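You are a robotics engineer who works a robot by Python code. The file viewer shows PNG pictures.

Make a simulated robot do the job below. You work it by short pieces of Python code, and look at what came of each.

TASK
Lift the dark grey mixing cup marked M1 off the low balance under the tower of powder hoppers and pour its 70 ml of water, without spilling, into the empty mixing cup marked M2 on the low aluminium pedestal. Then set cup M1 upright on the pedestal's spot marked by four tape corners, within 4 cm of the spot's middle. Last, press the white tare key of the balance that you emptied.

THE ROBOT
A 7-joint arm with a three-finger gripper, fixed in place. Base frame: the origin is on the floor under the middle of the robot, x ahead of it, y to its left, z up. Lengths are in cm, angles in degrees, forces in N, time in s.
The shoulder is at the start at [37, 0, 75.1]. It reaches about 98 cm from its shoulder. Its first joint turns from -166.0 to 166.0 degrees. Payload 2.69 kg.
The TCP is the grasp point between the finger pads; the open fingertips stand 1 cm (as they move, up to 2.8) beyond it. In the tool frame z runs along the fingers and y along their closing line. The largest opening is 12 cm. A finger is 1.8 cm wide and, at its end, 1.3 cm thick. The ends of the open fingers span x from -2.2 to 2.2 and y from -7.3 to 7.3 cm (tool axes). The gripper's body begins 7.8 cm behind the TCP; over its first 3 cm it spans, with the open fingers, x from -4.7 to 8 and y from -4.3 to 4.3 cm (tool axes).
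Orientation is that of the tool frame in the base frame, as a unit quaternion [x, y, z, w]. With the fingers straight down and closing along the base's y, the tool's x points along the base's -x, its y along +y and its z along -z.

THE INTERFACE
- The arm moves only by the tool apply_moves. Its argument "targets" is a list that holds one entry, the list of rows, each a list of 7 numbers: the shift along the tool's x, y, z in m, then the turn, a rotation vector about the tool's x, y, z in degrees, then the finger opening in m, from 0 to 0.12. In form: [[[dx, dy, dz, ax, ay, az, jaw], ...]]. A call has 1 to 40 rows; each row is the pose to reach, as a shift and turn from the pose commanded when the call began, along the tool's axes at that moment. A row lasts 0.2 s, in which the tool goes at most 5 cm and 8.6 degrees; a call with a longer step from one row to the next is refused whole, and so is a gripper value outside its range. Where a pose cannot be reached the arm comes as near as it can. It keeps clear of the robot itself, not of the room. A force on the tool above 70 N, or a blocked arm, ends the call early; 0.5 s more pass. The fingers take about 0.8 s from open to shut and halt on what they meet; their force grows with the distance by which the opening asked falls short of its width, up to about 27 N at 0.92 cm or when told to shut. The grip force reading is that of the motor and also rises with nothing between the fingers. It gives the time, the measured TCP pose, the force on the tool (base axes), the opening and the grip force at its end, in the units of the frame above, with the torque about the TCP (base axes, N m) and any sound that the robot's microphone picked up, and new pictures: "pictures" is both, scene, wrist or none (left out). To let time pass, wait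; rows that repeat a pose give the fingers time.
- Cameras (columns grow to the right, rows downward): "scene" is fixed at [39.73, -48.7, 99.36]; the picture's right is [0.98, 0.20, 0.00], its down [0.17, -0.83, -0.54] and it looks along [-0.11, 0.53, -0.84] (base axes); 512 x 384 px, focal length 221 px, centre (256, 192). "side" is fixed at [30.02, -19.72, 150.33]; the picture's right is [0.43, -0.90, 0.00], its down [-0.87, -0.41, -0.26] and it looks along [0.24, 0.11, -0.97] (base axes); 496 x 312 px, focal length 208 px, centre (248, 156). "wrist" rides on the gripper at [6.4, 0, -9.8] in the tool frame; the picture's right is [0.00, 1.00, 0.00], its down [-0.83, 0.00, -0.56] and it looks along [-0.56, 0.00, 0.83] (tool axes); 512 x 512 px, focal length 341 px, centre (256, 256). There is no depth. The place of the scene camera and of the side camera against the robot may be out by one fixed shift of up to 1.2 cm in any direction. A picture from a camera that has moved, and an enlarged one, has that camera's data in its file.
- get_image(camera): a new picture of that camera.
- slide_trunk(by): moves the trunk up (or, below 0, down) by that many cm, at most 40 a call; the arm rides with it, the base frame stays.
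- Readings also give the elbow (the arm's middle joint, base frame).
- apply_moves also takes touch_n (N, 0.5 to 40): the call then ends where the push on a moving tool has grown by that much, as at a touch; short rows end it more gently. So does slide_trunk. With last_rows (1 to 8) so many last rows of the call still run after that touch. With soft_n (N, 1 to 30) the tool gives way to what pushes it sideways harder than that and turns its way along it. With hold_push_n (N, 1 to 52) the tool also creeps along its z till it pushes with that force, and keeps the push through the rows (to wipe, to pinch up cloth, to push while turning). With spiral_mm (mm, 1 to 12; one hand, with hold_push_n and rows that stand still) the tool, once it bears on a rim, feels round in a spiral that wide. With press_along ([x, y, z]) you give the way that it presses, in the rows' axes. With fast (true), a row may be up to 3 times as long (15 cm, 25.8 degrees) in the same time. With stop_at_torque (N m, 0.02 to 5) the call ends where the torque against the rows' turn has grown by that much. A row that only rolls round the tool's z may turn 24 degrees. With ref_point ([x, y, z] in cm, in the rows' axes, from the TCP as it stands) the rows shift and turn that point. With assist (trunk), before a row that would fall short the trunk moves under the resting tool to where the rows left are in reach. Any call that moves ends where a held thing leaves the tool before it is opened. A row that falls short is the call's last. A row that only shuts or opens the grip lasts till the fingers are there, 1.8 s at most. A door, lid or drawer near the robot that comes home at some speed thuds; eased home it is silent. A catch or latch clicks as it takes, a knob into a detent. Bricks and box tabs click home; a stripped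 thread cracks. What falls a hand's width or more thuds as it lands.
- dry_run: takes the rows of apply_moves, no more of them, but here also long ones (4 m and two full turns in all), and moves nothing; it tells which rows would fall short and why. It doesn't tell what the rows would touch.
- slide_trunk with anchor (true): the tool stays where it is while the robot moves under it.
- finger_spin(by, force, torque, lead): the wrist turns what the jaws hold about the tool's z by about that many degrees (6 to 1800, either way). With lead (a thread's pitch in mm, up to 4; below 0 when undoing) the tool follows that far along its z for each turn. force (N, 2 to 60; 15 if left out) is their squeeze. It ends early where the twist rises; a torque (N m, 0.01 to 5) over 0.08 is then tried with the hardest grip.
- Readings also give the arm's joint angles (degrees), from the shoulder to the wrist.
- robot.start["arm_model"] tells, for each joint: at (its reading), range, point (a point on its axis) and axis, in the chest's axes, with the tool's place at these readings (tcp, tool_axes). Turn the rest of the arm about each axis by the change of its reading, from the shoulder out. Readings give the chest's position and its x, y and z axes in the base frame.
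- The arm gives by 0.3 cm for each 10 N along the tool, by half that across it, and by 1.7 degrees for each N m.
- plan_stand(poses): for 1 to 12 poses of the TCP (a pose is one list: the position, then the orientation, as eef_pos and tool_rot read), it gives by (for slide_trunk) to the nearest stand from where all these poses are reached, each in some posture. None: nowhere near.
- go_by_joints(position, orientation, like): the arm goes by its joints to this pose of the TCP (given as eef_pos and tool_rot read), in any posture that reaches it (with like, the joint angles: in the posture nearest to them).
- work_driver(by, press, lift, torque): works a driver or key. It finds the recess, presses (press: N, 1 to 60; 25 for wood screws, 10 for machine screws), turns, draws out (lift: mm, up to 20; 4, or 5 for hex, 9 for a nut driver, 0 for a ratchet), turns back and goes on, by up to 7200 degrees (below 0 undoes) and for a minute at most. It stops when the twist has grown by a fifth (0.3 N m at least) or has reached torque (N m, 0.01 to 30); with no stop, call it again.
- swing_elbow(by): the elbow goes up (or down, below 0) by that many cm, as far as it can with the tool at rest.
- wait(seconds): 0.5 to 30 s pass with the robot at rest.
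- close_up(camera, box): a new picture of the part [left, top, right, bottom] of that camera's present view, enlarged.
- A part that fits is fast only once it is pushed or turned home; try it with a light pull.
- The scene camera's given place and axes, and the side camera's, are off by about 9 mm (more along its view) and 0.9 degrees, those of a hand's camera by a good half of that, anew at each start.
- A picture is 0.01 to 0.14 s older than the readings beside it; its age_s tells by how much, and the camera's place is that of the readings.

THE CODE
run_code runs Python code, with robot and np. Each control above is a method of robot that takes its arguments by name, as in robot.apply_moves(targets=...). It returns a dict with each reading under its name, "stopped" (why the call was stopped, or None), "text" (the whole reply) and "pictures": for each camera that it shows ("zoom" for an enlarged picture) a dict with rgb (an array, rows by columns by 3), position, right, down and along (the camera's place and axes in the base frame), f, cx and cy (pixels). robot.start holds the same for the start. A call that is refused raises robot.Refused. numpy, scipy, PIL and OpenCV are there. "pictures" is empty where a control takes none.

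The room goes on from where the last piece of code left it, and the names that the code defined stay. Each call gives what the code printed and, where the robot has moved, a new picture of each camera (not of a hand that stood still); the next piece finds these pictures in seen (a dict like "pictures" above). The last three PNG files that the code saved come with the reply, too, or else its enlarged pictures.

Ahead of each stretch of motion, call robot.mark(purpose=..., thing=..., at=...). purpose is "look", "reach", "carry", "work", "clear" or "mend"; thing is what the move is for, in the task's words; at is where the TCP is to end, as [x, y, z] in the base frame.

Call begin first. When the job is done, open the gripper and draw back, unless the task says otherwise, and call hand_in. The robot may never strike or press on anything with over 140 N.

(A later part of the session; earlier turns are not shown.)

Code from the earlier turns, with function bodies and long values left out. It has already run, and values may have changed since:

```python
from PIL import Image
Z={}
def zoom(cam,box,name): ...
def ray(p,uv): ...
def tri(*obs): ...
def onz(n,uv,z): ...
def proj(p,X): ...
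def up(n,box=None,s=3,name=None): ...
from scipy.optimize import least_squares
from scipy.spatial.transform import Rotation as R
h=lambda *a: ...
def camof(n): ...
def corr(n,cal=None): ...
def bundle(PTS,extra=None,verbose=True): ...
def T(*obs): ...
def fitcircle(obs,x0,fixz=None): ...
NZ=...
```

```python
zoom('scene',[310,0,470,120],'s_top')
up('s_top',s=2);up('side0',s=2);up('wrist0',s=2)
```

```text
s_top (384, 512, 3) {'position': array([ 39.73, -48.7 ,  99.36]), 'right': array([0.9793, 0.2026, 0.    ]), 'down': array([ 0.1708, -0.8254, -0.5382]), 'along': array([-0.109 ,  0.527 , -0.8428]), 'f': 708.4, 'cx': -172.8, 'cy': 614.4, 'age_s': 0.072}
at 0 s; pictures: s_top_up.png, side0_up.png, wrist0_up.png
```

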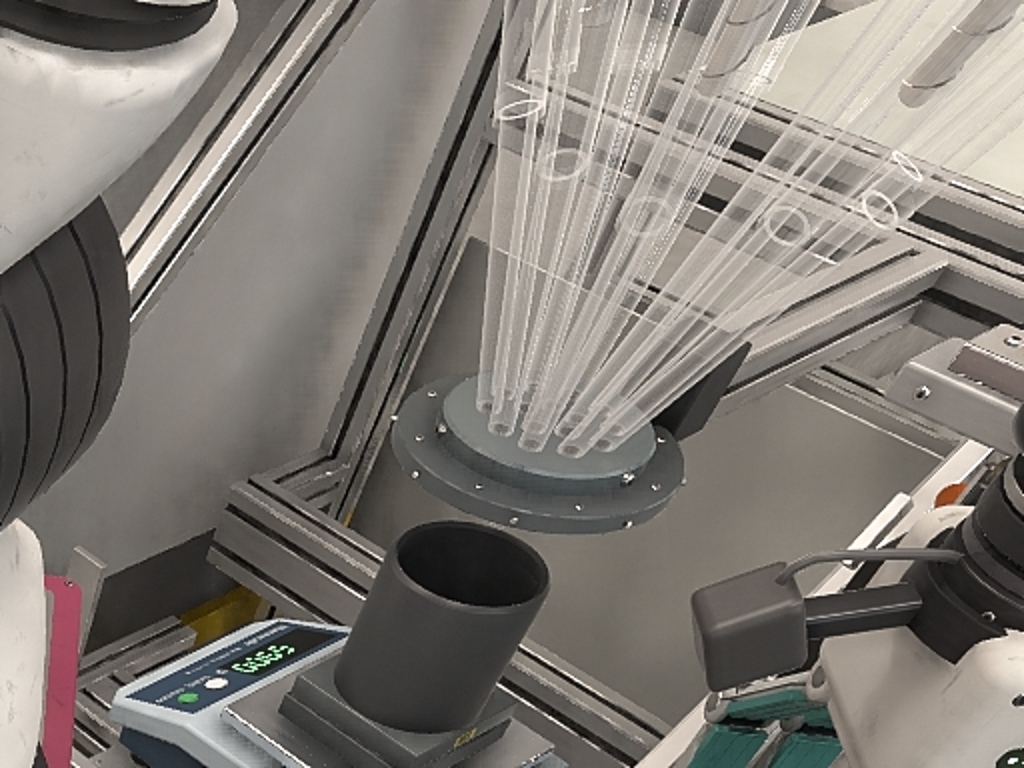

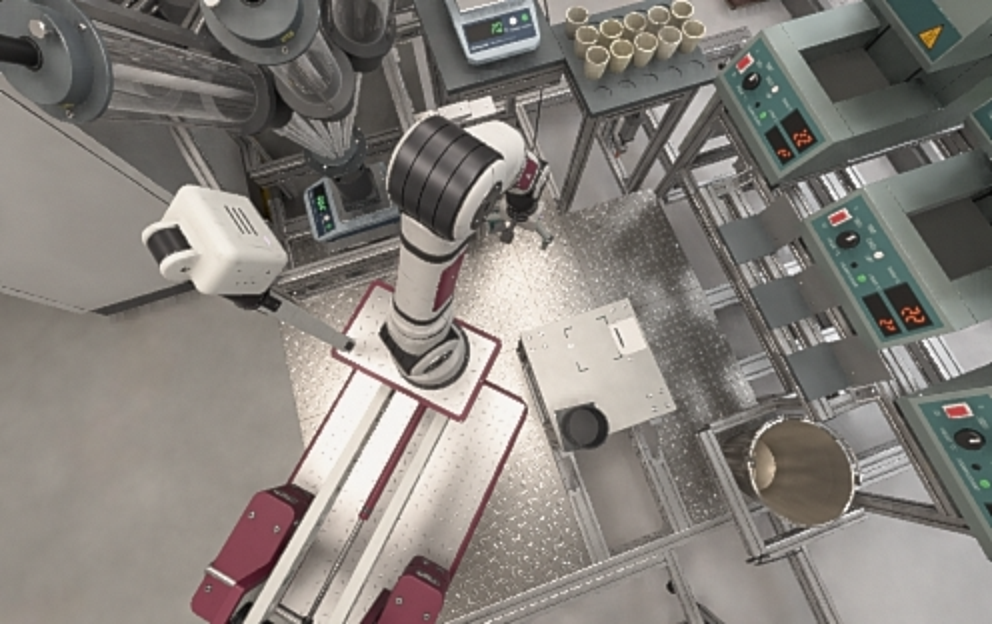

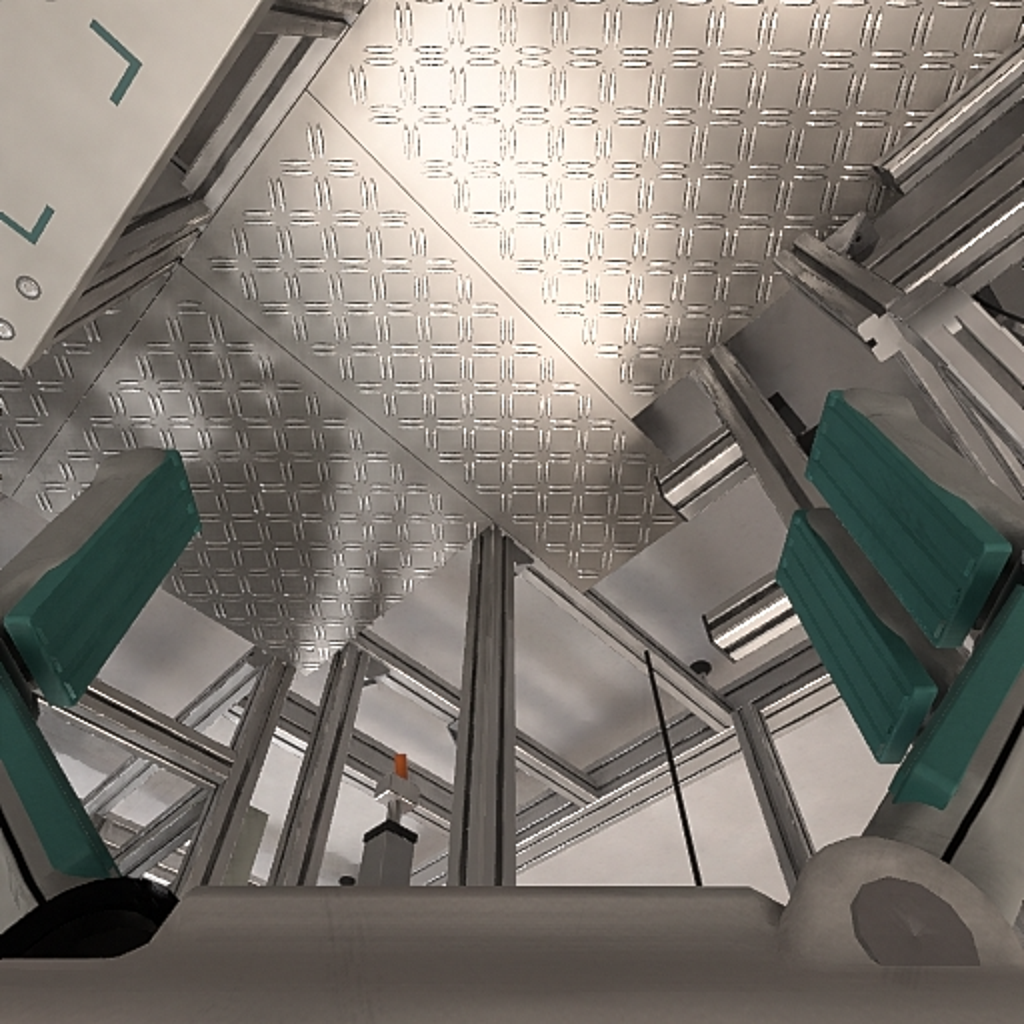

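```python
st=robot.start
P0=np.array(st['eef_pos']);R0=R.from_quat(st['tool_rot']).as_matrix()
def toolpt(n,uv,xplane,P=P0,Rm=R0,ax=0):
    o,d=ray(Z[n],uv);o=Rm.T@(o-P);d=Rm.T@d
    return (o+d*(xplane-o[ax])/d[ax]).round(2)
for nm,uv,xp in [('L tip +',(178,452),.9),('L tip -',(202,527),-.9),('L root +',(38,625),.9),('L root -',(75,703),-.9),('L prox top',(35,725),-.9),('L prox bot',(118,875),-.9),
                 ('R1 tip+',(828,393),2.2),('R1 tip-',(806,468),.4),('R1 root+',(982,545),2.2),('R1 root-',(935,640),.4),('R2 tip+',(795,513),-.4),('R2 tip-',(777,578),-2.2),('R2 root+',(915,688),-.4),('R2 root-',(878,760),-2.2),('R1 prox top',(975,645),.4),('R1 prox bot',(890,790),.4)]:
    print(nm,toolpt('wrist0',h(*uv),xp),toolpt('wrist0',h(*uv),-6 if nm[0]=='L' else 6,ax=1))
print('palm edge',toolpt('wrist0',h(500,886),-7.8,ax=2))
AM=st['arm_model']
AX=np.array(AM['axis']);PT=np.array(AM['point']);Q0=np.array(AM['at']);RG=np.array(AM['range'])
CH=np.array(st['chest position']);CA=np.array(st['chest axes']).T
def fk(q,ch=None,allp=False):
    ch=CH if ch is None else ch
    Rm=np.eye(3);t=np.zeros(3);ps=[];axs=[]
    for i in range(7):
        ps.append(Rm@PT[i]+t);axs.append(Rm@AX[i])
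        Ri=R.from_rotvec(AX[i]/np.linalg.norm(AX[i])*np.radians(q[i]-Q0[i])).as_matrix()
        t=t+Rm@(PT[i]-Ri@PT[i]);Rm=Rm@Ri
    p=CA@(Rm@np.array(AM['tcp'])+t)+ch;Ro=CA@Rm@np.array(AM['tool_axes']).T
    if allp:return p,Ro,np.array(ps)@CA.T+ch,np.array(axs)@CA.T
    return p,Ro
np.set_printoptions(suppress=True,precision=2,linewidth=160)
print(fk(Q0,allp=True));print(fk(np.zeros(7),allp=True))
print('post foot',tri((corr('s_fr'),h(563,468)),(corr('wrist0'),h(882,335))))
print('leg foot',tri((corr('s_fr'),h(560,645)),(corr('wrist0'),h(718,345))))
print('floor corner',tri((corr('s_fr'),h(604,682)),(corr('wrist0'),h(633,418))))
print('chest corner R',tri((corr('scene0'),(318,171)),(corr('side0'),h(501,340))))
print('chest corner L',tri((corr('s_fr'),h(280,97)),(corr('d_fr'),h(566,513))))
```

```text
L tip + [ 0.9  -5.67  0.17] [ 0.57 -6.    0.76]
L tip - [-0.9  -5.86  0.54] [-1.09 -6.    0.8 ]
L root + [ 0.9  -5.61 -4.  ] [ 0.51 -6.   -3.59]
L root - [-0.9  -6.01 -3.62] [-0.88 -6.   -3.63]
L prox top [-0.9  -6.34 -3.99] [-0.49 -6.   -4.31]
L prox bot [-0.9  -4.31 -5.95] [-3.86 -6.   -4.38]
R1 tip+ [ 2.2   4.73 -0.23] [1.09 6.   2.3 ]
R1 tip- [0.4  5.14 0.6 ] [-0.6   6.    2.33]
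R1 root+ [ 2.2   4.86 -4.11] [ 1.22  6.   -2.78]
R1 root- [ 0.4   5.22 -3.68] [-0.49  6.   -2.77]
R2 tip+ [-0.4   5.05  0.36] [-1.66  6.    2.25]
R2 tip- [-2.2   5.24  0.71] [-3.44  6.    2.22]
R2 root+ [-0.4   5.2  -3.74] [-1.43  6.   -2.82]
R2 root- [-2.2   5.37 -3.52] [-3.2   6.   -2.79]
R1 prox top [ 0.4   5.67 -3.76] [ 0.06  6.   -3.42]
R1 prox bot [ 0.4   3.68 -5.78] [-3.29  6.   -3.28]
palm edge [ 2.45 -0.16 -7.8 ]
(array([70.18, -5.21, 61.45]), array([[-1., -0.,  0.],
       [-0.,  1., -0.],
       [-0., -0., -1.]]), array([[ 37.01,   0.03,  59.39],
       [ 37.01,   0.03,  75.17],
       [ 39.38,  -1.13,  86.64],
       [ 48.66,  -4.26, 112.58],
       [ 57.75,  -4.96, 105.12],
       [ 70.17,  -5.21,  84.99],
       [ 70.17,  -5.21,  77.99]]), array([[-0.  ,  0.  , -1.  ],
       [ 0.44,  0.9 , -0.  ],
       [ 0.2 , -0.1 ,  0.97],
       [ 0.13,  0.99,  0.07],
       [ 0.53, -0.01, -0.85],
       [ 0.02,  1.  , -0.  ],
       [ 0.  , -0.  , -1.  ]]))
(array([ 37.  ,   0.03, 172.72]), array([[ 1., -0., -0.],
       [ 0.,  1.,  0.],
       [ 0., -0.,  1.]]), array([[ 37.01,   0.03,  59.39],
       [ 37.01,   0.03,  75.17],
       [ 37.01,   0.02,  86.94],
       [ 40.86,   0.03, 114.39],
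       [ 37.  ,   0.03, 125.53],
       [ 37.  ,   0.03, 149.18],
       [ 37.01,   0.03, 156.18]]), array([[-0.,  0., -1.],
       [-0.,  1., -0.],
       [-0.,  0.,  1.],
       [-0.,  1., -0.],
       [-0., -0.,  1.],
       [-0.,  1.,  0.],
       [-0.,  0.,  1.]]))
post foot (array([81.09, 22.58, 21.27]), [0.0, 0.0])
leg foot (array([89.34, 16.86,  0.74]), [0.07, 0.07])
floor corner (array([90.05,  6.6 , 11.61]), [2.45, 2.45])
chest corner R (array([ 47.74, -12.3 ,  54.44]), [0.15, 0.15])
chest corner L (array([47.28, 21.42, 55.19]), [0.14, 0.14])
at 0 s; pictures: none, as the robot has not moved
```

```python
zoom('wrist',[0,210,160,370],'w_fl')
zoom('wrist',[312,185,512,385],'w_fr')
zoom('side',[235,85,295,135],'d_hand')
def upg(n,s=2,g=0.7):
    a=Z[n]['rgb'].astype(float)/255
    im=Image.fromarray((255*a**g).astype(np.uint8));im=im.resize((im.width*s,im.height*s),Image.BICUBIC);im.save(n+'_up.png')
upg('w_fl');upg('w_fr');up('d_hand',s=2)
```

```text
w_fl (512, 512, 3) {'position': array([63.79, -5.29, 71.07]), 'right': array([-0.01,  1.  ,  0.  ]), 'down': array([0.83, 0.  , 0.56]), 'along': array([ 0.56,  0.  , -0.83]), 'f': 1091.7, 'cx': 819.2, 'cy': 147.2, 'age_s': 0.071}
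w_fr (512, 512, 3) {'position': array([63.79, -5.29, 71.07]), 'right': array([-0.01,  1.  ,  0.  ]), 'down': array([0.83, 0.  , 0.56]), 'along': array([ 0.56,  0.  , -0.83]), 'f': 873.3, 'cx': -143.4, 'cy': 181.8, 'age_s': 0.071}
d_hand (312, 496, 3) {'position': array([ 30.02, -19.72, 150.33]), 'right': array([ 0.43, -0.9 ,  0.  ]), 'down': array([-0.87, -0.41, -0.26]), 'along': array([ 0.24,  0.11, -0.97]), 'f': 1296.7, 'cx': 141.9, 'cy': 443.0, 'age_s': 0.079}
at 0 s; pictures: w_fl_up.png, w_fr_up.png, d_hand_up.png
```

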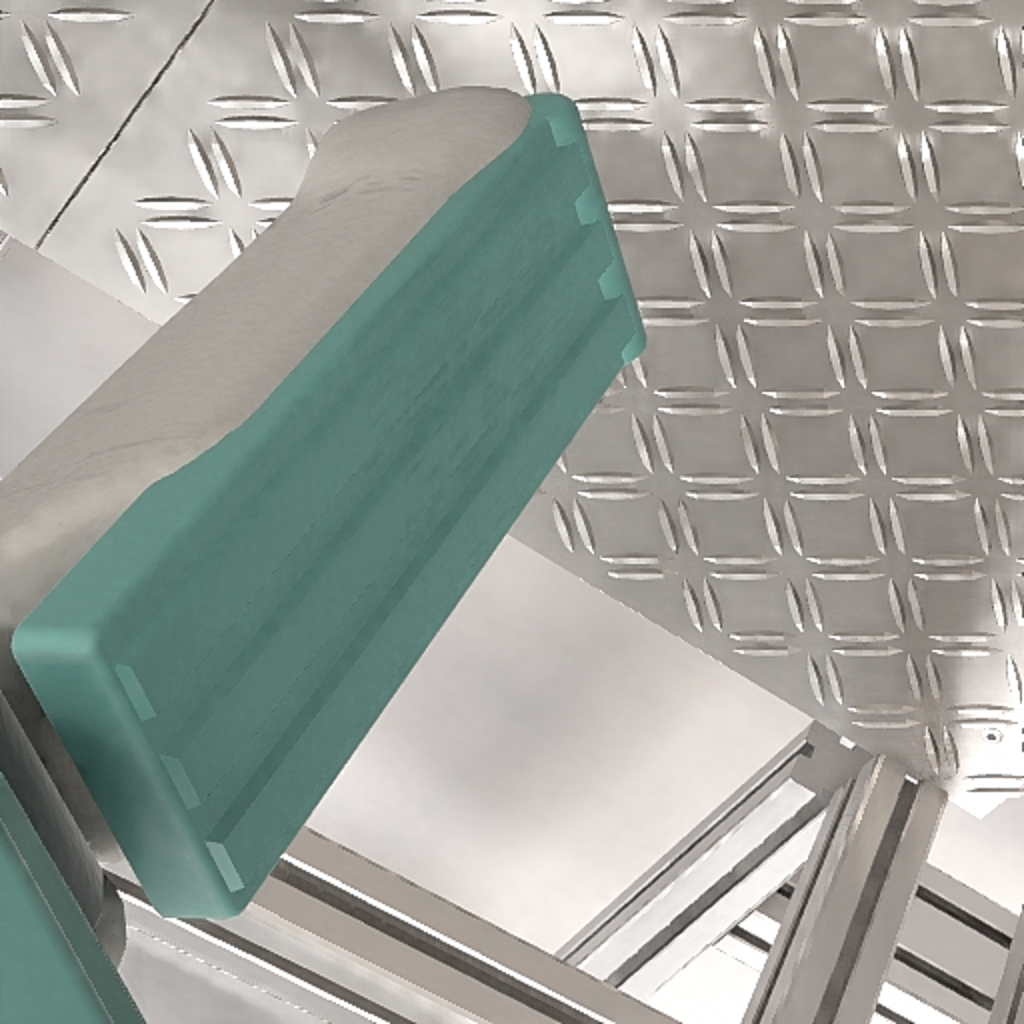

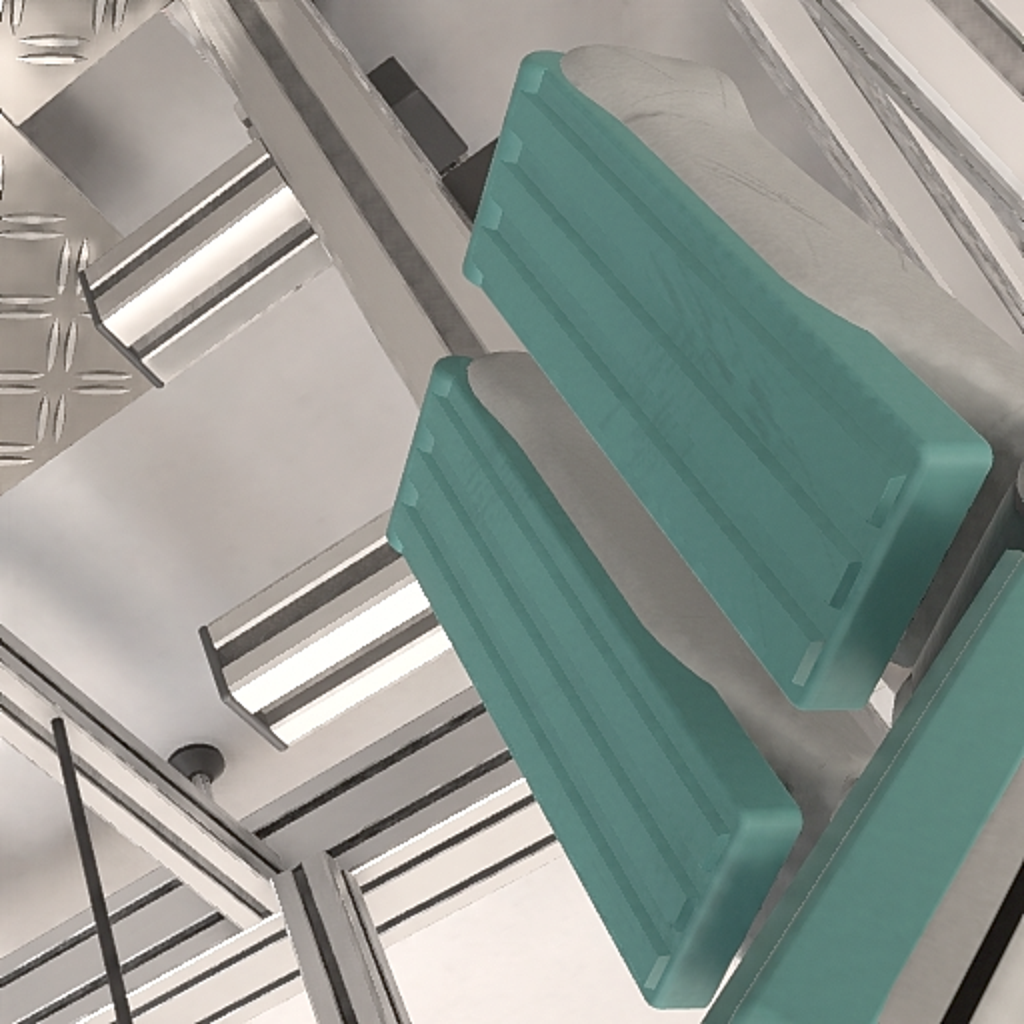

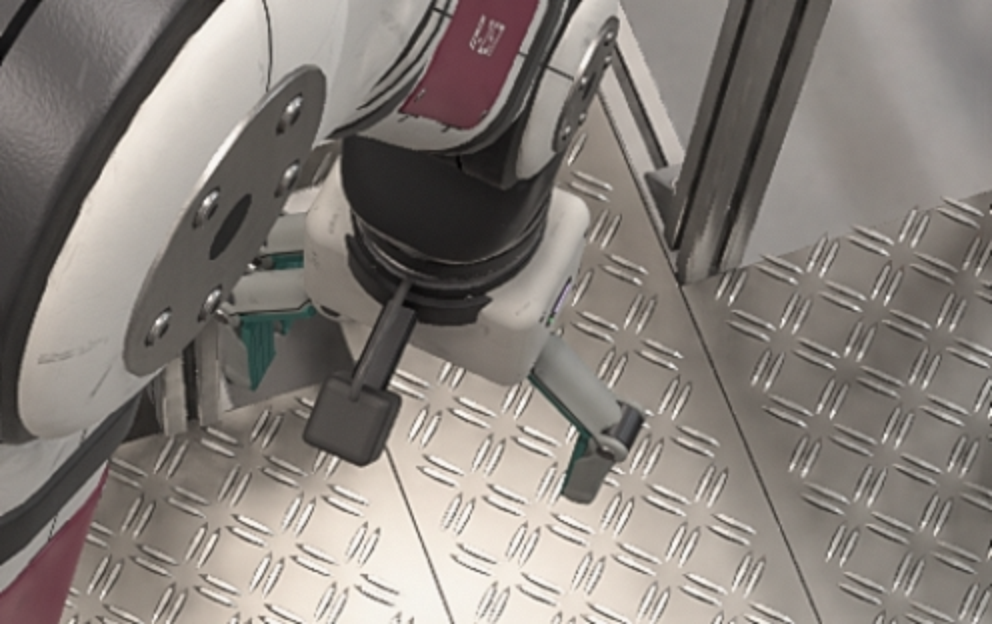

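```python
FO=[('w_fl',(136,692),0,1,-1,0),('w_fl',(181,782),0,0,-1,0),('w_fl',(226,866),0,-1,-1,0),
('w_fr',(885,501),1,1,1,0),('w_fr',(846,585),1,0,1,0),('w_fr',(807,663),1,-1,1,0),
('w_fr',(714,852),-1,1,1,0),('w_fr',(685,914),-1,0,1,0),('w_fr',(657,972),-1,-1,1,0),
('w_fl',(588,207),0,.5,-1,1),('w_fl',(611,282),0,-.5,-1,1),('w_fr',(511,148),1,.5,1,1),('w_fr',(491,215),1,-.5,1,1),('w_fr',(425,441),-1,.5,1,1),('w_fr',(409,492),-1,-.5,1,1)]
def fres(x):
    c=x[:6];e,s,zr,zt,hw=x[6:]
    r=list(c/[.4,.4,.5,.35,.35,.35])+[(e-1.3)/.1,(hw-6.03)/.05]
    for n,uv,fi,k,sy,tip in FO:
        Xt=np.array([fi*e+k*s,sy*hw,zt if tip else zr])
        r+=list((proj(corr(n,{'w':c}),P0+R0@Xt)[0]-h(*uv))/1.0)
    return np.array(r)
s=least_squares(fres,np.r_[np.zeros(6),1.3,.55,-3.5,.8,6])
print(s.x.round(3),np.sqrt(np.diag(np.linalg.inv(s.jac.T@s.jac))).round(3));print(s.fun.round(1))
cw=corr('wrist0',{'w':s.x[:6]});print('cam in tool',R0.T@(cw['position']-P0),'given',R0.T@(Z['wrist0']['position']-P0))
print(R0.T@cw['right'],R0.T@cw['along'])
```

```text
[ 0.27 -0.35 -0.37  1.18  0.47 -0.06  1.27  0.53 -3.13  1.39  6.02] [0.03 0.26 0.39 0.1  0.12 0.03 0.01 0.01 0.46 0.47 0.05]
[ 0.7 -0.9 -0.7  3.4  1.4 -0.2 -0.3 -0.1  1.8 -0.2  1.3  0.5 -0.4  1.5 -2.  -0.6 -1.9 -0.9 -0.6 -0.8  0.9  1.2  0.9  1.4  1.2  1.9 -1.5 -1.8 -2.3 -1.8 -0.5
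  0.7  0.2  0.1  1.5 -1.4  1.9 -0.2]
cam in tool [ 6.96  0.15 -9.99] given [ 6.46 -0.12 -9.88]
[ 0.01  1.   -0.01] [-0.54  0.01  0.84]
at 0 s; pictures: none, as the robot has not moved
```

```python
zoom('side',[0,0,220,138],'d_hop')
zoom('side',[100,0,220,76],'d_hop2')
zoom('scene',[372,0,512,105],'s_top2')
upg('d_hop',g=.8);upg('d_hop2',g=.8);up('s_top2',s=2)
```

```text
d_hop (312, 496, 3) {'position': array([ 30.02, -19.72, 150.33]), 'right': array([ 0.43, -0.9 ,  0.  ]), 'down': array([-0.87, -0.41, -0.26]), 'along': array([ 0.24,  0.11, -0.97]), 'f': 468.5, 'cx': 559.1, 'cy': 351.7, 'age_s': 0.079}
d_hop2 (312, 496, 3) {'position': array([ 30.02, -19.72, 150.33]), 'right': array([ 0.43, -0.9 ,  0.  ]), 'down': array([-0.87, -0.41, -0.26]), 'along': array([ 0.24,  0.11, -0.97]), 'f': 853.1, 'cx': 609.3, 'cy': 640.4, 'age_s': 0.079}
s_top2 (384, 512, 3) {'position': array([ 39.73, -48.7 ,  99.36]), 'right': array([0.98, 0.2 , 0.  ]), 'down': array([ 0.17, -0.83, -0.54]), 'along': array([-0.11,  0.53, -0.84]), 'f': 809.6, 'cx': -424.2, 'cy': 702.2, 'age_s': 0.072}
at 0 s; pictures: d_hop_up.png, d_hop2_up.png, s_top2_up.png
```

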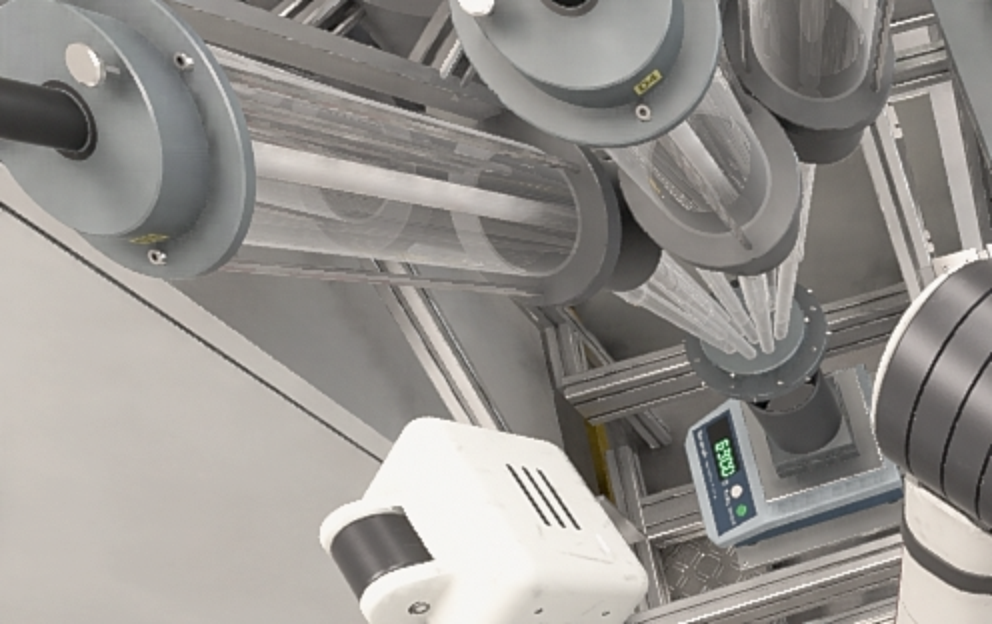

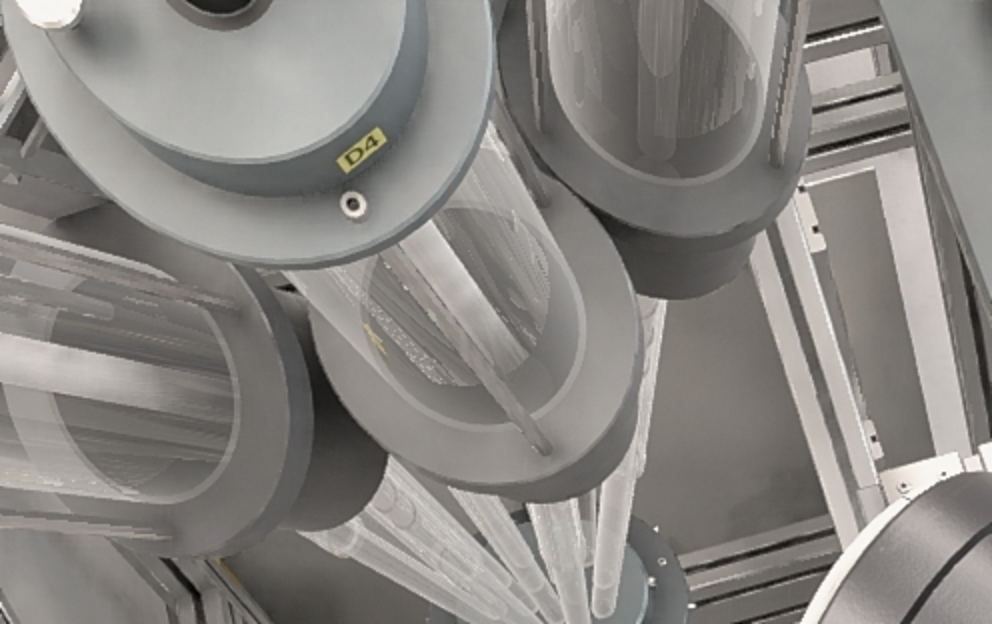

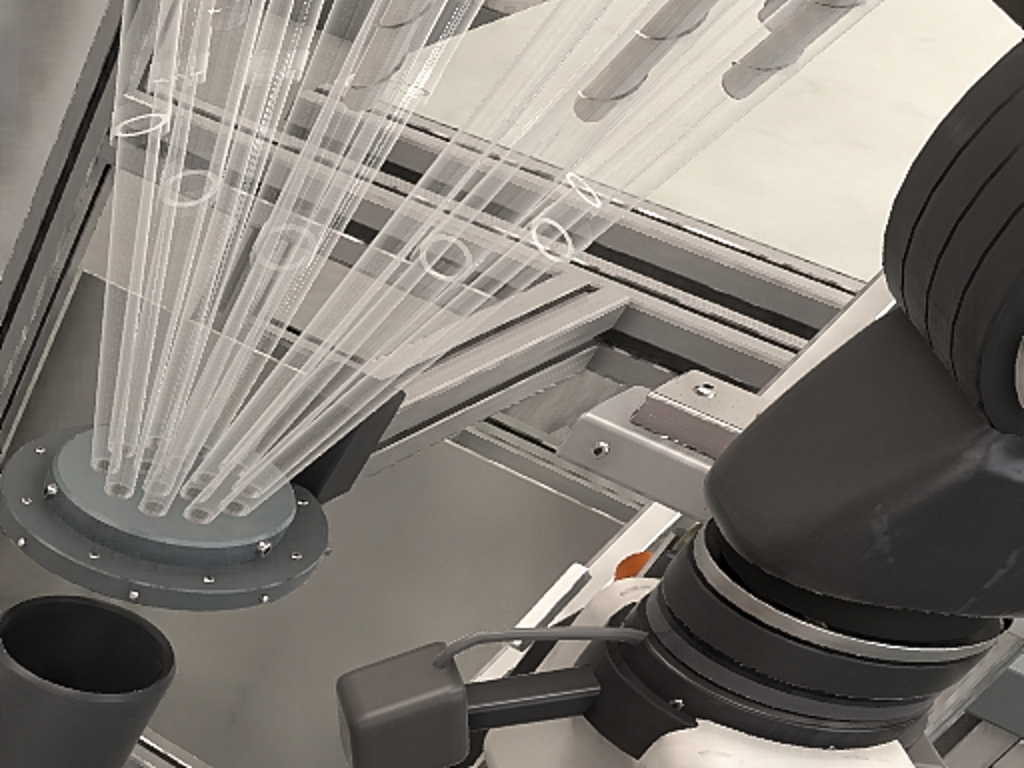

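```python
dh=corr('d_hop')
for z in range(70,126,5):
    out=[]
    for uv in [(515,210),(710,172),(808,45),(140,135),(585,20)]:
        P=onz(dh,h(*uv),z);d=P[:2]-[78,55];out.append((round(np.hypot(*d),1),round(np.degrees(np.arctan2(d[1],d[0]))%360)))
    print(z,[(float(a),b) for a,b in out])
zoom('side',[195,25,295,88],'d_br');upg('d_br',g=1)
zoom('side',[60,80,200,190],'d_mast');upg('d_mast',g=1)
print(T(('s_top2',(704,389)),('d_hop2',(905,487))))
print(T(('s_top2',(634,386)),('d_hop2',(878,473))),T(('s_top2',(582,412)),('d_hop2',(887,503))))
```

```text
70 [(16.4, 121), (4.6, 341), (23.6, 355), (58.0, 108), (26.9, 54)]
75 [(13.9, 142), (6.1, 280), (20.1, 341), (51.1, 113), (19.8, 54)]
80 [(13.8, 168), (10.8, 258), (18.2, 323), (44.7, 119), (12.6, 52)]
85 [(16.1, 189), (16.1, 250), (18.5, 303), (39.0, 127), (5.4, 46)]
90 [(20.1, 204), (21.5, 246), (20.8, 286), (34.3, 138), (2.1, 264)]
95 [(24.9, 213), (27.0, 244), (24.6, 273), (31.1, 152), (9.1, 243)]
100 [(30.1, 219), (32.5, 242), (29.2, 264), (30.0, 167), (16.3, 240)]
105 [(35.6, 224), (38.1, 241), (34.4, 257), (31.2, 183), (23.5, 239)]
110 [(41.3, 227), (43.7, 240), (40.0, 252), (34.3, 196), (30.7, 238)]
115 [(47.0, 229), (49.2, 239), (45.7, 249), (39.0, 207), (37.9, 238)]
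120 [(52.8, 231), (54.8, 239), (51.6, 246), (44.8, 215), (45.1, 238)]
125 [(58.7, 233), (60.4, 238), (57.6, 244), (51.2, 221), (52.3, 238)]
d_br (312, 496, 3) {'position': array([ 30.02, -19.72, 150.33]), 'right': array([ 0.43, -0.9 ,  0.  ]), 'down': array([-0.87, -0.41, -0.26]), 'along': array([ 0.24,  0.11, -0.97]), 'f': 1029.1, 'cx': 262.9, 'cy': 648.8, 'age_s': 0.079}
d_mast (312, 496, 3) {'position': array([ 30.02, -19.72, 150.33]), 'right': array([ 0.43, -0.9 ,  0.  ]), 'down': array([-0.87, -0.41, -0.26]), 'along': array([ 0.24,  0.11, -0.97]), 'f': 589.4, 'cx': 582.7, 'cy': 215.6, 'age_s': 0.079}
(array([85.  , 27.46, 66.81]), [0.04, 0.04])
(array([84.83, 29.94, 65.9 ]), [0.79, 0.79]) (array([83.27, 28.76, 65.4 ]), [1.05, 1.05])
at 0 s; pictures: d_br_up.png, d_mast.png, d_mast_up.png
```

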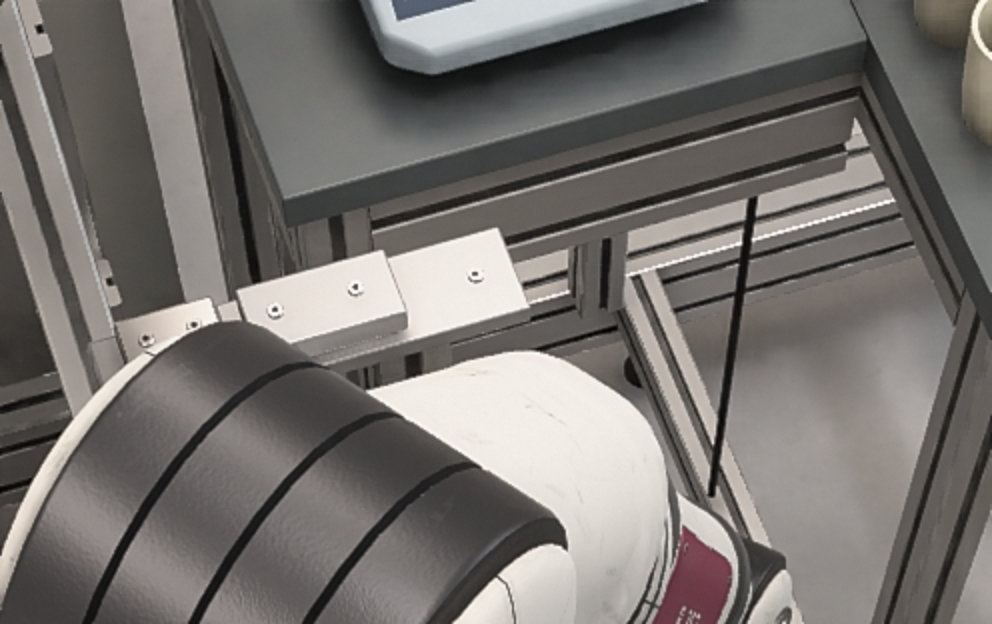

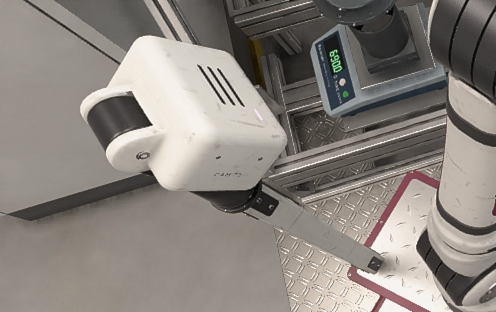

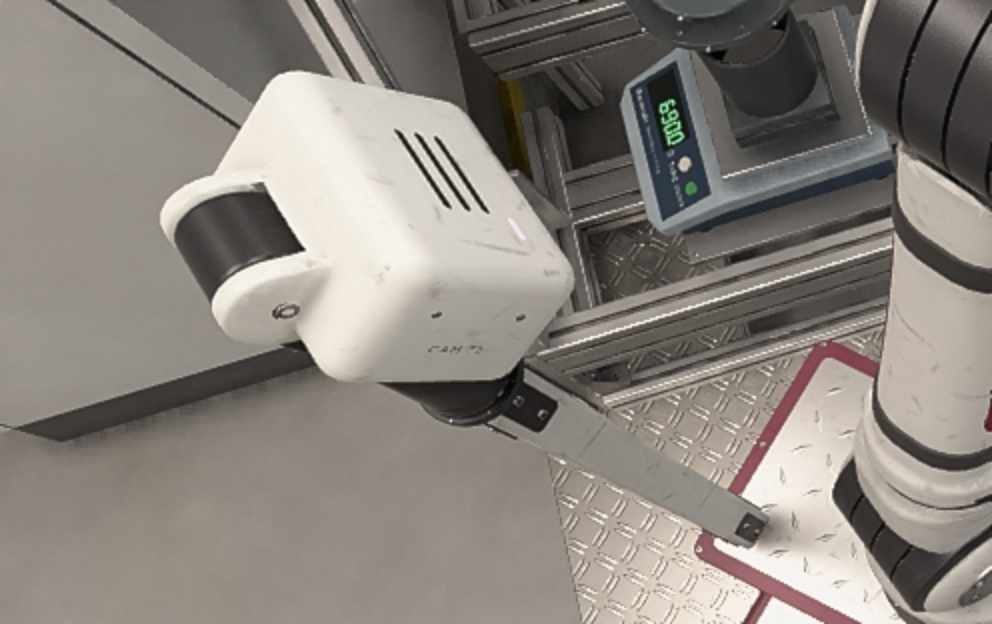

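```python
d0=corr('side0');s0=corr('scene0');w0=corr('wrist0')
print('leg foot',onz(corr('d_hand'),h(682,284),0), tri((corr('d_hand'),h(682,284)),(w0,h(492,527))))
for z in (70,75,80,85,90):
    print(z,'table1 corner',onz(corr('d_br'),h(285,200),z),'junction',onz(corr('d_br'),h(865,35),z),'table2 corner',onz(d0,h(590,113),z),onz(d0,h(716,80),z))
for z in (20,25,30,35):
    print(z,'base corner',onz(d0,h(528,403),z),onz(s0,(272,257),z))
print('mast foot',onz(corr('d_mast'),h(750,530),55))
print('bracket',onz(corr('d_br'),h(118,322),66.8),onz(corr('d_br'),h(530,310),66))
# hopper fit: three bottom flanges + two top flanges, equal spacing, common cone
BF={0:[('d_hop2',p) for p in [(290,400),(280,340),(255,290),(280,480),(240,530),(170,553)]],
    1:[('d_hop2',p) for p in [(640,340),(625,265),(580,200),(615,425),(560,472),(500,484),(430,470),(360,420),(320,350)]],
    2:[('d_hop2',p) for p in [(810,130),(795,190),(750,228),(690,237),(620,222),(555,175),(510,100),(798,65)]]}
TF={0:[('d_hop',p) for p in [(247,170),(235,105),(200,40),(235,235),(195,273),(150,272),(90,243),(30,190)]],
    1:[('d_hop2',p) for p in [(490,60),(478,140),(430,210),(360,250),(290,260),(200,243),(120,200),(50,125),(8,40)]]}
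def hop_axis(x,k):
    az=np.radians(x[0]+(k-1)*x[1]);t=np.radians(x[2])
    u=np.array([np.cos(az),np.sin(az),0]);a=u*np.sin(t)+np.array([0,0,np.cos(t)])
    return np.array([78,55,x[4]])+u*x[3],a
def hres(x):
    r=[]
    for D,L,rad in((BF,0,x[5]),(TF,x[6],x[7])):
        for k,pts in D.items():
            c,a=hop_axis(x,k);c=c+a*L
            for n,uv in pts:
                o,d=ray(corr(n),h(*uv));t=((c-o)@a)/(d@a);r.append((np.linalg.norm(o+d*t-c)-rad)*80/t)
    return r
for sp in(36,45,60):
    s=least_squares(hres,[245,sp,25,18,87,7.5,30,7.5]);print(s.x,np.abs(s.fun).max(),np.std(s.fun))
HX=s.x
r=robot.dry_run(targets=[[[0,0.05,0.05,0,0,0,0.12]]]);print(r)
```

```text
leg foot [113.44  -7.31   0.  ] (array([112.05,  -7.51,   2.51]), [0.0, 0.0])
70 table1 corner [92.56 23.62 70.  ] junction [113.45   2.93  70.  ] table2 corner [101.41  -8.71  70.  ] [123.02 -31.8   70.  ]
75 table1 corner [88.66 20.94 75.  ] junction [108.25   1.54  75.  ] table2 corner [96.96 -9.37 75.  ] [117.23 -31.03  75.  ]
80 table1 corner [84.76 18.25 80.  ] junction [103.04   0.15  80.  ] table2 corner [ 92.51 -10.04  80.  ] [111.43 -30.26  80.  ]
85 table1 corner [80.86 15.57 85.  ] junction [97.84 -1.25 85.  ] table2 corner [ 88.06 -10.71  85.  ] [105.63 -29.48  85.  ]
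90 table1 corner [76.96 12.89 90.  ] junction [92.64 -2.64 90.  ] table2 corner [ 83.6  -11.38  90.  ] [ 99.83 -28.71  90.  ]
20 base corner [ 39.89 -25.74  20.  ] [ 39.95 -25.53  20.  ]
25 base corner [ 39.51 -25.5   25.  ] [ 39.94 -27.04  25.  ]
30 base corner [ 39.13 -25.26  30.  ] [ 39.93 -28.55  30.  ]
35 base corner [ 38.75 -25.02  35.  ] [ 39.93 -30.06  35.  ]
mast foot [30.62 18.51 55.  ]
bracket [85.24 29.24 66.8 ] [95.2  12.04 66.  ]
[240.48  32.14  34.38  24.3   94.71   7.1   27.89   6.33] 2.602872372046916 1.0315339212217642
[240.48  32.14  34.38  24.3   94.71   7.1   27.89   6.33] 2.60282328123132 1.031533918884512
[240.48  32.14  34.38  24.3   94.71   7.1   27.89   6.33] 2.602840574481003 1.0315339193286495
{'stopped': None, 'text': 'every row is in reach', 'every row is in reach': '', 'pictures': {}}
at 0 s; pictures: scene, wrist, side
```

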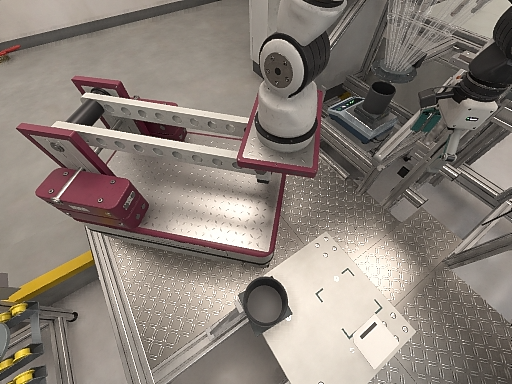

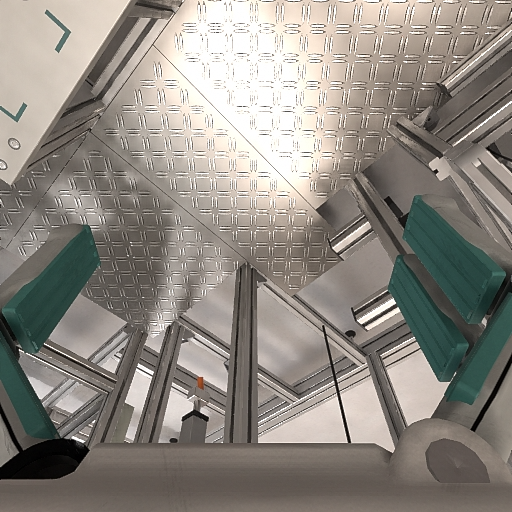

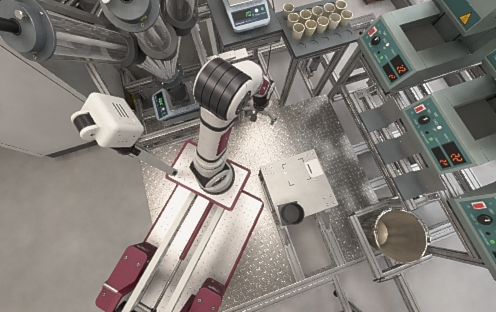

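```python
c=corr('s_top2')
for z in (58,60,62,64,66,68,70):
    out=[]
    for uv in [(142,125),(191,188),(286,246),(446,257),(551,240),(586,190)]:
        d=onz(c,h(*uv),z)[:2]-[78.2,55.1];out.append((float(round(np.hypot(*d),1)),round(np.degrees(np.arctan2(d[1],d[0]))%360)))
    print(z,out)
c=corr('s_noz')
for z in (48.5,49.5,50.5):
    out=[]
    for uv in [(303,300),(330,345),(390,375),(470,385),(535,375),(555,345)]:
        d=onz(c,h(*uv),z)[:2]-[78.2,55.1];out.append((float(round(np.hypot(*d),1)),round(np.degrees(np.arctan2(d[1],d[0]))%360)))
    print(z,out)
def one(k,rad):
    def res(x):
        az,t=np.radians(x[:2]);u=np.array([np.cos(az),np.sin(az),0]);a=u*np.sin(t)+np.array([0,0,np.cos(t)])
        c0=np.array([78,55,x[3]])+u*x[2];r=[]
        for D,L in((BF,0),(TF,x[4])):
            c=c0+a*L
            for n,uv in D.get(k,[]):
                o,d=ray(corr(n),h(*uv));tt=((c-o)@a)/(d@a);r.append((np.linalg.norm(o+d*tt-c)-rad)*80/tt)
        r.append((x[4]-30)*.001)
        return r
    s=least_squares(res,[[190,245,300][k],25,18,87,30]);return s.x,round(np.std(s.fun),2)
for k in range(3):
    for rad in(6,6.5,7,7.5): print(k,rad,one(k,rad))
```

```text
58 [(22.1, 99), (13.4, 98), (6.9, 71), (12.2, 32), (18.9, 30), (25.8, 40)]
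60 [(16.4, 108), (8.3, 115), (1.1, 78), (8.0, 8), (14.2, 16), (20.0, 32)]
62 [(11.6, 126), (5.6, 163), (4.8, 248), (7.1, 322), (11.1, 351), (14.9, 18)]
64 [(9.1, 159), (8.3, 210), (10.6, 249), (10.3, 288), (11.0, 319), (11.3, 353)]
66 [(10.7, 196), (13.4, 228), (16.4, 249), (15.3, 273), (14.0, 293), (11.1, 319)]
68 [(15.1, 218), (19.0, 236), (22.2, 249), (20.8, 265), (18.7, 279), (14.3, 293)]
70 [(20.6, 228), (24.9, 240), (28.0, 250), (26.5, 261), (24.1, 270), (19.4, 278)]
48.5 [(3.8, 157), (3.2, 204), (3.1, 246), (3.2, 291), (3.9, 328), (4.2, 360)]
49.5 [(4.2, 189), (4.9, 223), (5.2, 248), (5.1, 274), (4.8, 301), (4.0, 328)]
50.5 [(5.6, 210), (6.9, 231), (7.4, 248), (7.1, 267), (6.3, 285), (4.9, 301)]
0 6 (array([204.36,  33.68,  12.22,  75.31,  47.1 ]), np.float64(1.18))
0 6.5 (array([200.03,  36.03,  17.58,  86.83,  31.85]), np.float64(0.14))
0 7 (array([196.02,  36.  ,  16.58,  85.92,  30.92]), np.float64(0.1))
0 7.5 (array([192.33,  36.1 ,  15.81,  85.27,  30.09]), np.float64(0.11))
1 6 (array([239.59,  17.72,  35.55, 103.34,  13.91]), np.float64(0.9))
1 6.5 (array([240.09,  16.49,  31.51,  99.74,  14.46]), np.float64(0.91))
1 7 (array([240.7 ,  15.16,  27.56,  96.21,  14.92]), np.float64(0.93))
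1 7.5 (array([241.49,  13.7 ,  23.73,  92.77,  15.29]), np.float64(0.95))
2 6 (array([270.2 ,  23.13,  25.85,  95.82,  30.  ]), np.float64(0.04))
2 6.5 (array([278.92,  20.67,  22.62,  91.72,  30.  ]), np.float64(0.09))
2 7 (array([291.26,  15.81,  19.94,  87.03,  30.  ]), np.float64(0.15))
2 7.5 (array([276.53,  45.88,  23.42,  95.12,  30.  ]), np.float64(0.16))
at 0 s; pictures: none, as the robot has not moved
```

```python
from scipy.interpolate import CubicSpline, PchipInterpolator
from scipy.special import comb
def Rt(yaw,pitch,roll=0):
    y,a=np.radians([yaw,pitch])
    z=np.array([np.cos(a)*np.cos(y),np.cos(a)*np.sin(y),-np.sin(a)]);yy=np.array([-np.sin(y),np.cos(y),0])
    return np.c_[np.cross(yy,z),yy,z]@R.from_euler('z',roll,degrees=True).as_matrix()
def bez(C,u):
    C=np.array(C,float);n=len(C)-1
    return sum(comb(n,i)*u**i*(1-u)**(n-i)*C[i] for i in range(n+1))
def ease(n):
    t=np.arange(1,n+1)/n;return t*t*(3-2*t)
def ik(q,p,Rm,ch=None):
    q=np.array(q,float)
    for _ in range(60):
        pp,RR,ps,ax=fk(q,ch,True)
        e=np.r_[(p-pp)/100,R.from_matrix(Rm@RR.T).as_rotvec()]
        if np.linalg.norm(e)<1e-4:break
        J=np.r_[np.cross(ax,(pp-ps)/100).T,ax.T]
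        dq=np.degrees(J.T@np.linalg.solve(J@J.T+1e-4*np.eye(6),e));q+=dq*min(1,2/np.abs(dq).max())
    return q
def seg(a,b,n=12): return np.linspace(np.array(a,float),np.array(b,float),n)
def ring(c,a,r,n=24):
    a=np.array(a,float)/np.linalg.norm(a);u=np.cross(a,[1,0,0.01]);u/=np.linalg.norm(u);v=np.cross(a,u);t=np.linspace(0,2*np.pi,n,endpoint=False)
    return np.array(c)+r*(np.outer(np.cos(t),u)+np.outer(np.sin(t),v))
OB={}
hp=[]
for az in(157.5,200,243,247.5,290):
    u=np.array([np.cos(np.radians(az)),np.sin(np.radians(az)),0]);O=np.array([78.2,55.1,0])
    for r0,z0 in((20.3,89),(17,86)):
        b=O+u*r0+[0,0,z0];t=O+u*37+[0,0,113];a=(t-b)/np.linalg.norm(t-b)
        for c in seg(b-1.5*a,t,10):hp.append(ring(c,a,7))
        for c in seg(b-8*a,b,4):hp.append(ring(c,a,4.5))
    for c in seg(O+u*3.2+[0,0,48.5],O+u*19+[0,0,82]):hp.append(ring(c,a,1.3,6))
OB['hop']=np.vstack(hp)
OB['noz']=np.vstack([ring([78.2,55.1,z],[0,0,1],r,40) for z in(45.8,47.4) for r in(9,6,3)])
OB['brk']=np.vstack([seg([83,29,z],[95,12,z]) for z in(61,64,67)]+[seg([83,29,z],[87,33,z],4) for z in(61,67)])
OB['tab']=np.vstack([seg([88,18,0],[88,18,80],40),seg([84.5,18,80],[103,0,80]),seg([92,-10,80],[103,0,80]),seg([92,-10,80],[111,-30,80]),seg([84.5,18,80],[105,39,80])])
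OB['post']=np.vstack([seg([80,22.6,0],[80,22.6,22]),seg([78,25,24],[100,47,40]),seg([78,24,20],[40,62,20],30)])
OB['chest']=np.vstack([seg([47.7,-12.5,z],[47.5,21.5,z],30) for z in(52,55)]+[seg([47.7,y,z],[27,y,z]) for z in(52,55) for y in(-12.5,21.5)])
def body(q,cup=None,ch=None):
    p,Rm,ps,ax=fk(q,ch,True)
    S=[(c,5.5) for c in seg(ps[2],ps[3],6)[1:]]+[(ps[3],7)]+[(c,5) for c in seg(ps[4],ps[5],8)]+[(ps[5],6)]
    S+=[(p+Rm@[0,0,z],5) for z in(-20,-16,-12)]+[(p+Rm@[7.2,0,-11],2.2)]+[(p+Rm@[0,y,z],2) for y in(-6.5,6.5) for z in(-4,-1)]
    if cup is not None:S+=[(p+Rm@c,r) for c,r in cup]
    return S
def clear(q,cup=None,ch=None):
    S=body(q,cup,ch)
    return {k:round(float(min(np.linalg.norm(v-c,axis=1).min()-r for c,r in S)),1) for k,v in OB.items()}
def sim(q,poses,cup=None,every=2,ch=None):
    for i,(p,Rm) in enumerate(poses):
        q=ik(q,p,Rm,ch)
        if i%every==every-1 or i==len(poses)-1:
            ps=fk(q,ch,True)[2];print(i,np.round(p,1),q.round(0),'el',ps[3].round(0),clear(q,cup,ch))
    return q
CMD=[P0.copy(),R0.copy()]
def mkrows(poses,jaw,base=None):
    P,Rm=base or CMD;rows=[]
    jaw=np.broadcast_to(jaw,len(poses))
    for (p,Rr),j in zip(poses,jaw):
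        rows.append([*map(float,Rm.T@(np.array(p)-P)/100),*map(float,np.degrees(R.from_matrix(Rm.T@Rr).as_rotvec())),float(j)])
    return rows
def steps(poses,base=None):
    L=[tuple(base or CMD)]+list(poses)
    return max(np.linalg.norm(a[0]-b[0]) for a,b in zip(L,L[1:])),max(np.degrees(R.from_matrix(a[1].T@b[1]).magnitude()) for a,b in zip(L,L[1:]))
HD=60;PI=15
hv=np.array([np.cos(np.radians(HD)),np.sin(np.radians(HD)),0])
G=np.array([77.95,55.0,34.5])
pre=G-hv*13+[0,0,1.5]
A=[]
for u in ease(20):
    p=bez([P0,[72,0,45],pre-hv*16+[3,0,0],pre],u);yaw=bez([0,10,50,HD],u);pit=bez([90,65,25,PI],u)
    A.append((p,Rt(yaw,pit)))
print(steps(A))
q=sim(Q0,A)
q=sim(q,[(bez([pre,G],u),Rt(HD,PI)) for u in ease(6)]+[(G+[0,0,3],Rt(HD,PI))])
print(robot.dry_run(targets=[mkrows(A+[(G,Rt(HD,PI))],.12)])['text'])
```

```text
(np.float64(4.818917804559824), np.float64(8.60651441395154))
1 [70.4 -4.7 59.8] [ 25.  15.  18. 138. -10.  26.   0.] el [ 50.  -4. 112.] {'hop': 16.3, 'noz': 44.8, 'brk': 24.1, 'tab': 17.4, 'post': 42.2, 'chest': 19.5}
3 [70.6 -2.8 56.4] [ 18.  18.  14. 144. -16.  11.   6.] el [ 52.  -4. 111.] {'hop': 15.1, 'noz': 42.2, 'brk': 23.5, 'tab': 19.8, 'post': 38.4, 'chest': 15.9}
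5 [70.5  1.2 51.7] [ -2.  26.  -2. 151. -16. -15.   6.] el [ 58.   1. 109.] {'hop': 8.5, 'noz': 37.7, 'brk': 23.1, 'tab': 19.6, 'post': 32.7, 'chest': 11.6}
7 [70.2  7.7 46.8] [-13.  42.  -3. 155.  -8. -48.  -1.] el [ 66.   6. 102.] {'hop': 4.6, 'noz': 31.8, 'brk': 23.2, 'tab': 18.9, 'post': 26.3, 'chest': 9.3}
9 [69.6 16.  42.5] [-21.  61.   2. 152.  -5. -76.  -6.] el [71. 13. 91.] {'hop': 4.9, 'noz': 25.1, 'brk': 20.2, 'tab': 11.3, 'post': 21.1, 'chest': 3.4}
11 [69.3 24.9 39.3] [-28.  73.   5. 143.  -6. -90. -10.] el [71. 19. 83.] {'hop': 4.3, 'noz': 19.1, 'brk': 14.8, 'tab': 6.9, 'post': 15.5, 'chest': 1.2}
13 [69.5 32.9 37.2] [-33.  79.   6. 132. -11. -93. -13.] el [70. 22. 79.] {'hop': 3.6, 'noz': 14.6, 'brk': 12.4, 'tab': 8.5, 'post': 11.5, 'chest': 3.5}
15 [70.2 38.9 36.3] [-36.  82.   7. 122. -15. -92. -13.] el [68. 24. 77.] {'hop': 3.3, 'noz': 11.8, 'brk': 11.5, 'tab': 10.3, 'post': 10.7, 'chest': 6.9}
17 [71.1 42.5 36. ] [-38.  83.   7. 116. -17. -90. -13.] el [68. 25. 76.] {'hop': 3.3, 'noz': 10.2, 'brk': 11.3, 'tab': 11.3, 'post': 10.6, 'chest': 9.2}
19 [71.4 43.7 36. ] [-38.  83.   7. 114. -18. -89. -12.] el [68. 25. 76.] {'hop': 3.3, 'noz': 9.6, 'brk': 11.1, 'tab': 11.6, 'post': 10.0, 'chest': 10.1}
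1 [73.1 46.7 35.6] [-39.  83.   8. 109. -17. -83. -11.] el [67. 25. 76.] {'hop': 3.0, 'noz': 8.5, 'brk': 10.7, 'tab': 12.1, 'post': 9.3, 'chest': 12.1}
3 [76.3 52.1 34.9] [-41.  84.   9.  97. -15. -74. -10.] el [66. 26. 75.] {'hop': 3.3, 'noz': 5.0, 'brk': 10.2, 'tab': 13.4, 'post': 10.4, 'chest': 15.8}
5 [78.  55.  34.5] [-42.  85.  10.  91. -15. -69.  -9.] el [66. 27. 75.] {'hop': 3.9, 'noz': 3.7, 'brk': 10.1, 'tab': 14.3, 'post': 12.1, 'chest': 15.4}
6 [78.  55.  37.5] [-42.  81.  10.  95. -14. -68.  -9.] el [66. 27. 77.] {'hop': 1.6, 'noz': 0.9, 'brk': 10.1, 'tab': 13.6, 'post': 12.6, 'chest': 16.7}
would fall short: row 6, 7, 8, 9, 10, 11, 12, 13, 14, 15, 16, 17, 18, 19, 20, 21 (row 6: joint 4 at its end (1 is at the shoulder); short by 3.4 cm and 6.0 degrees; another posture of the arm reaches the last pose; with assist the robot looks for a place from which the rows are in reach)
at 0 s; pictures: scene, wrist, side
```

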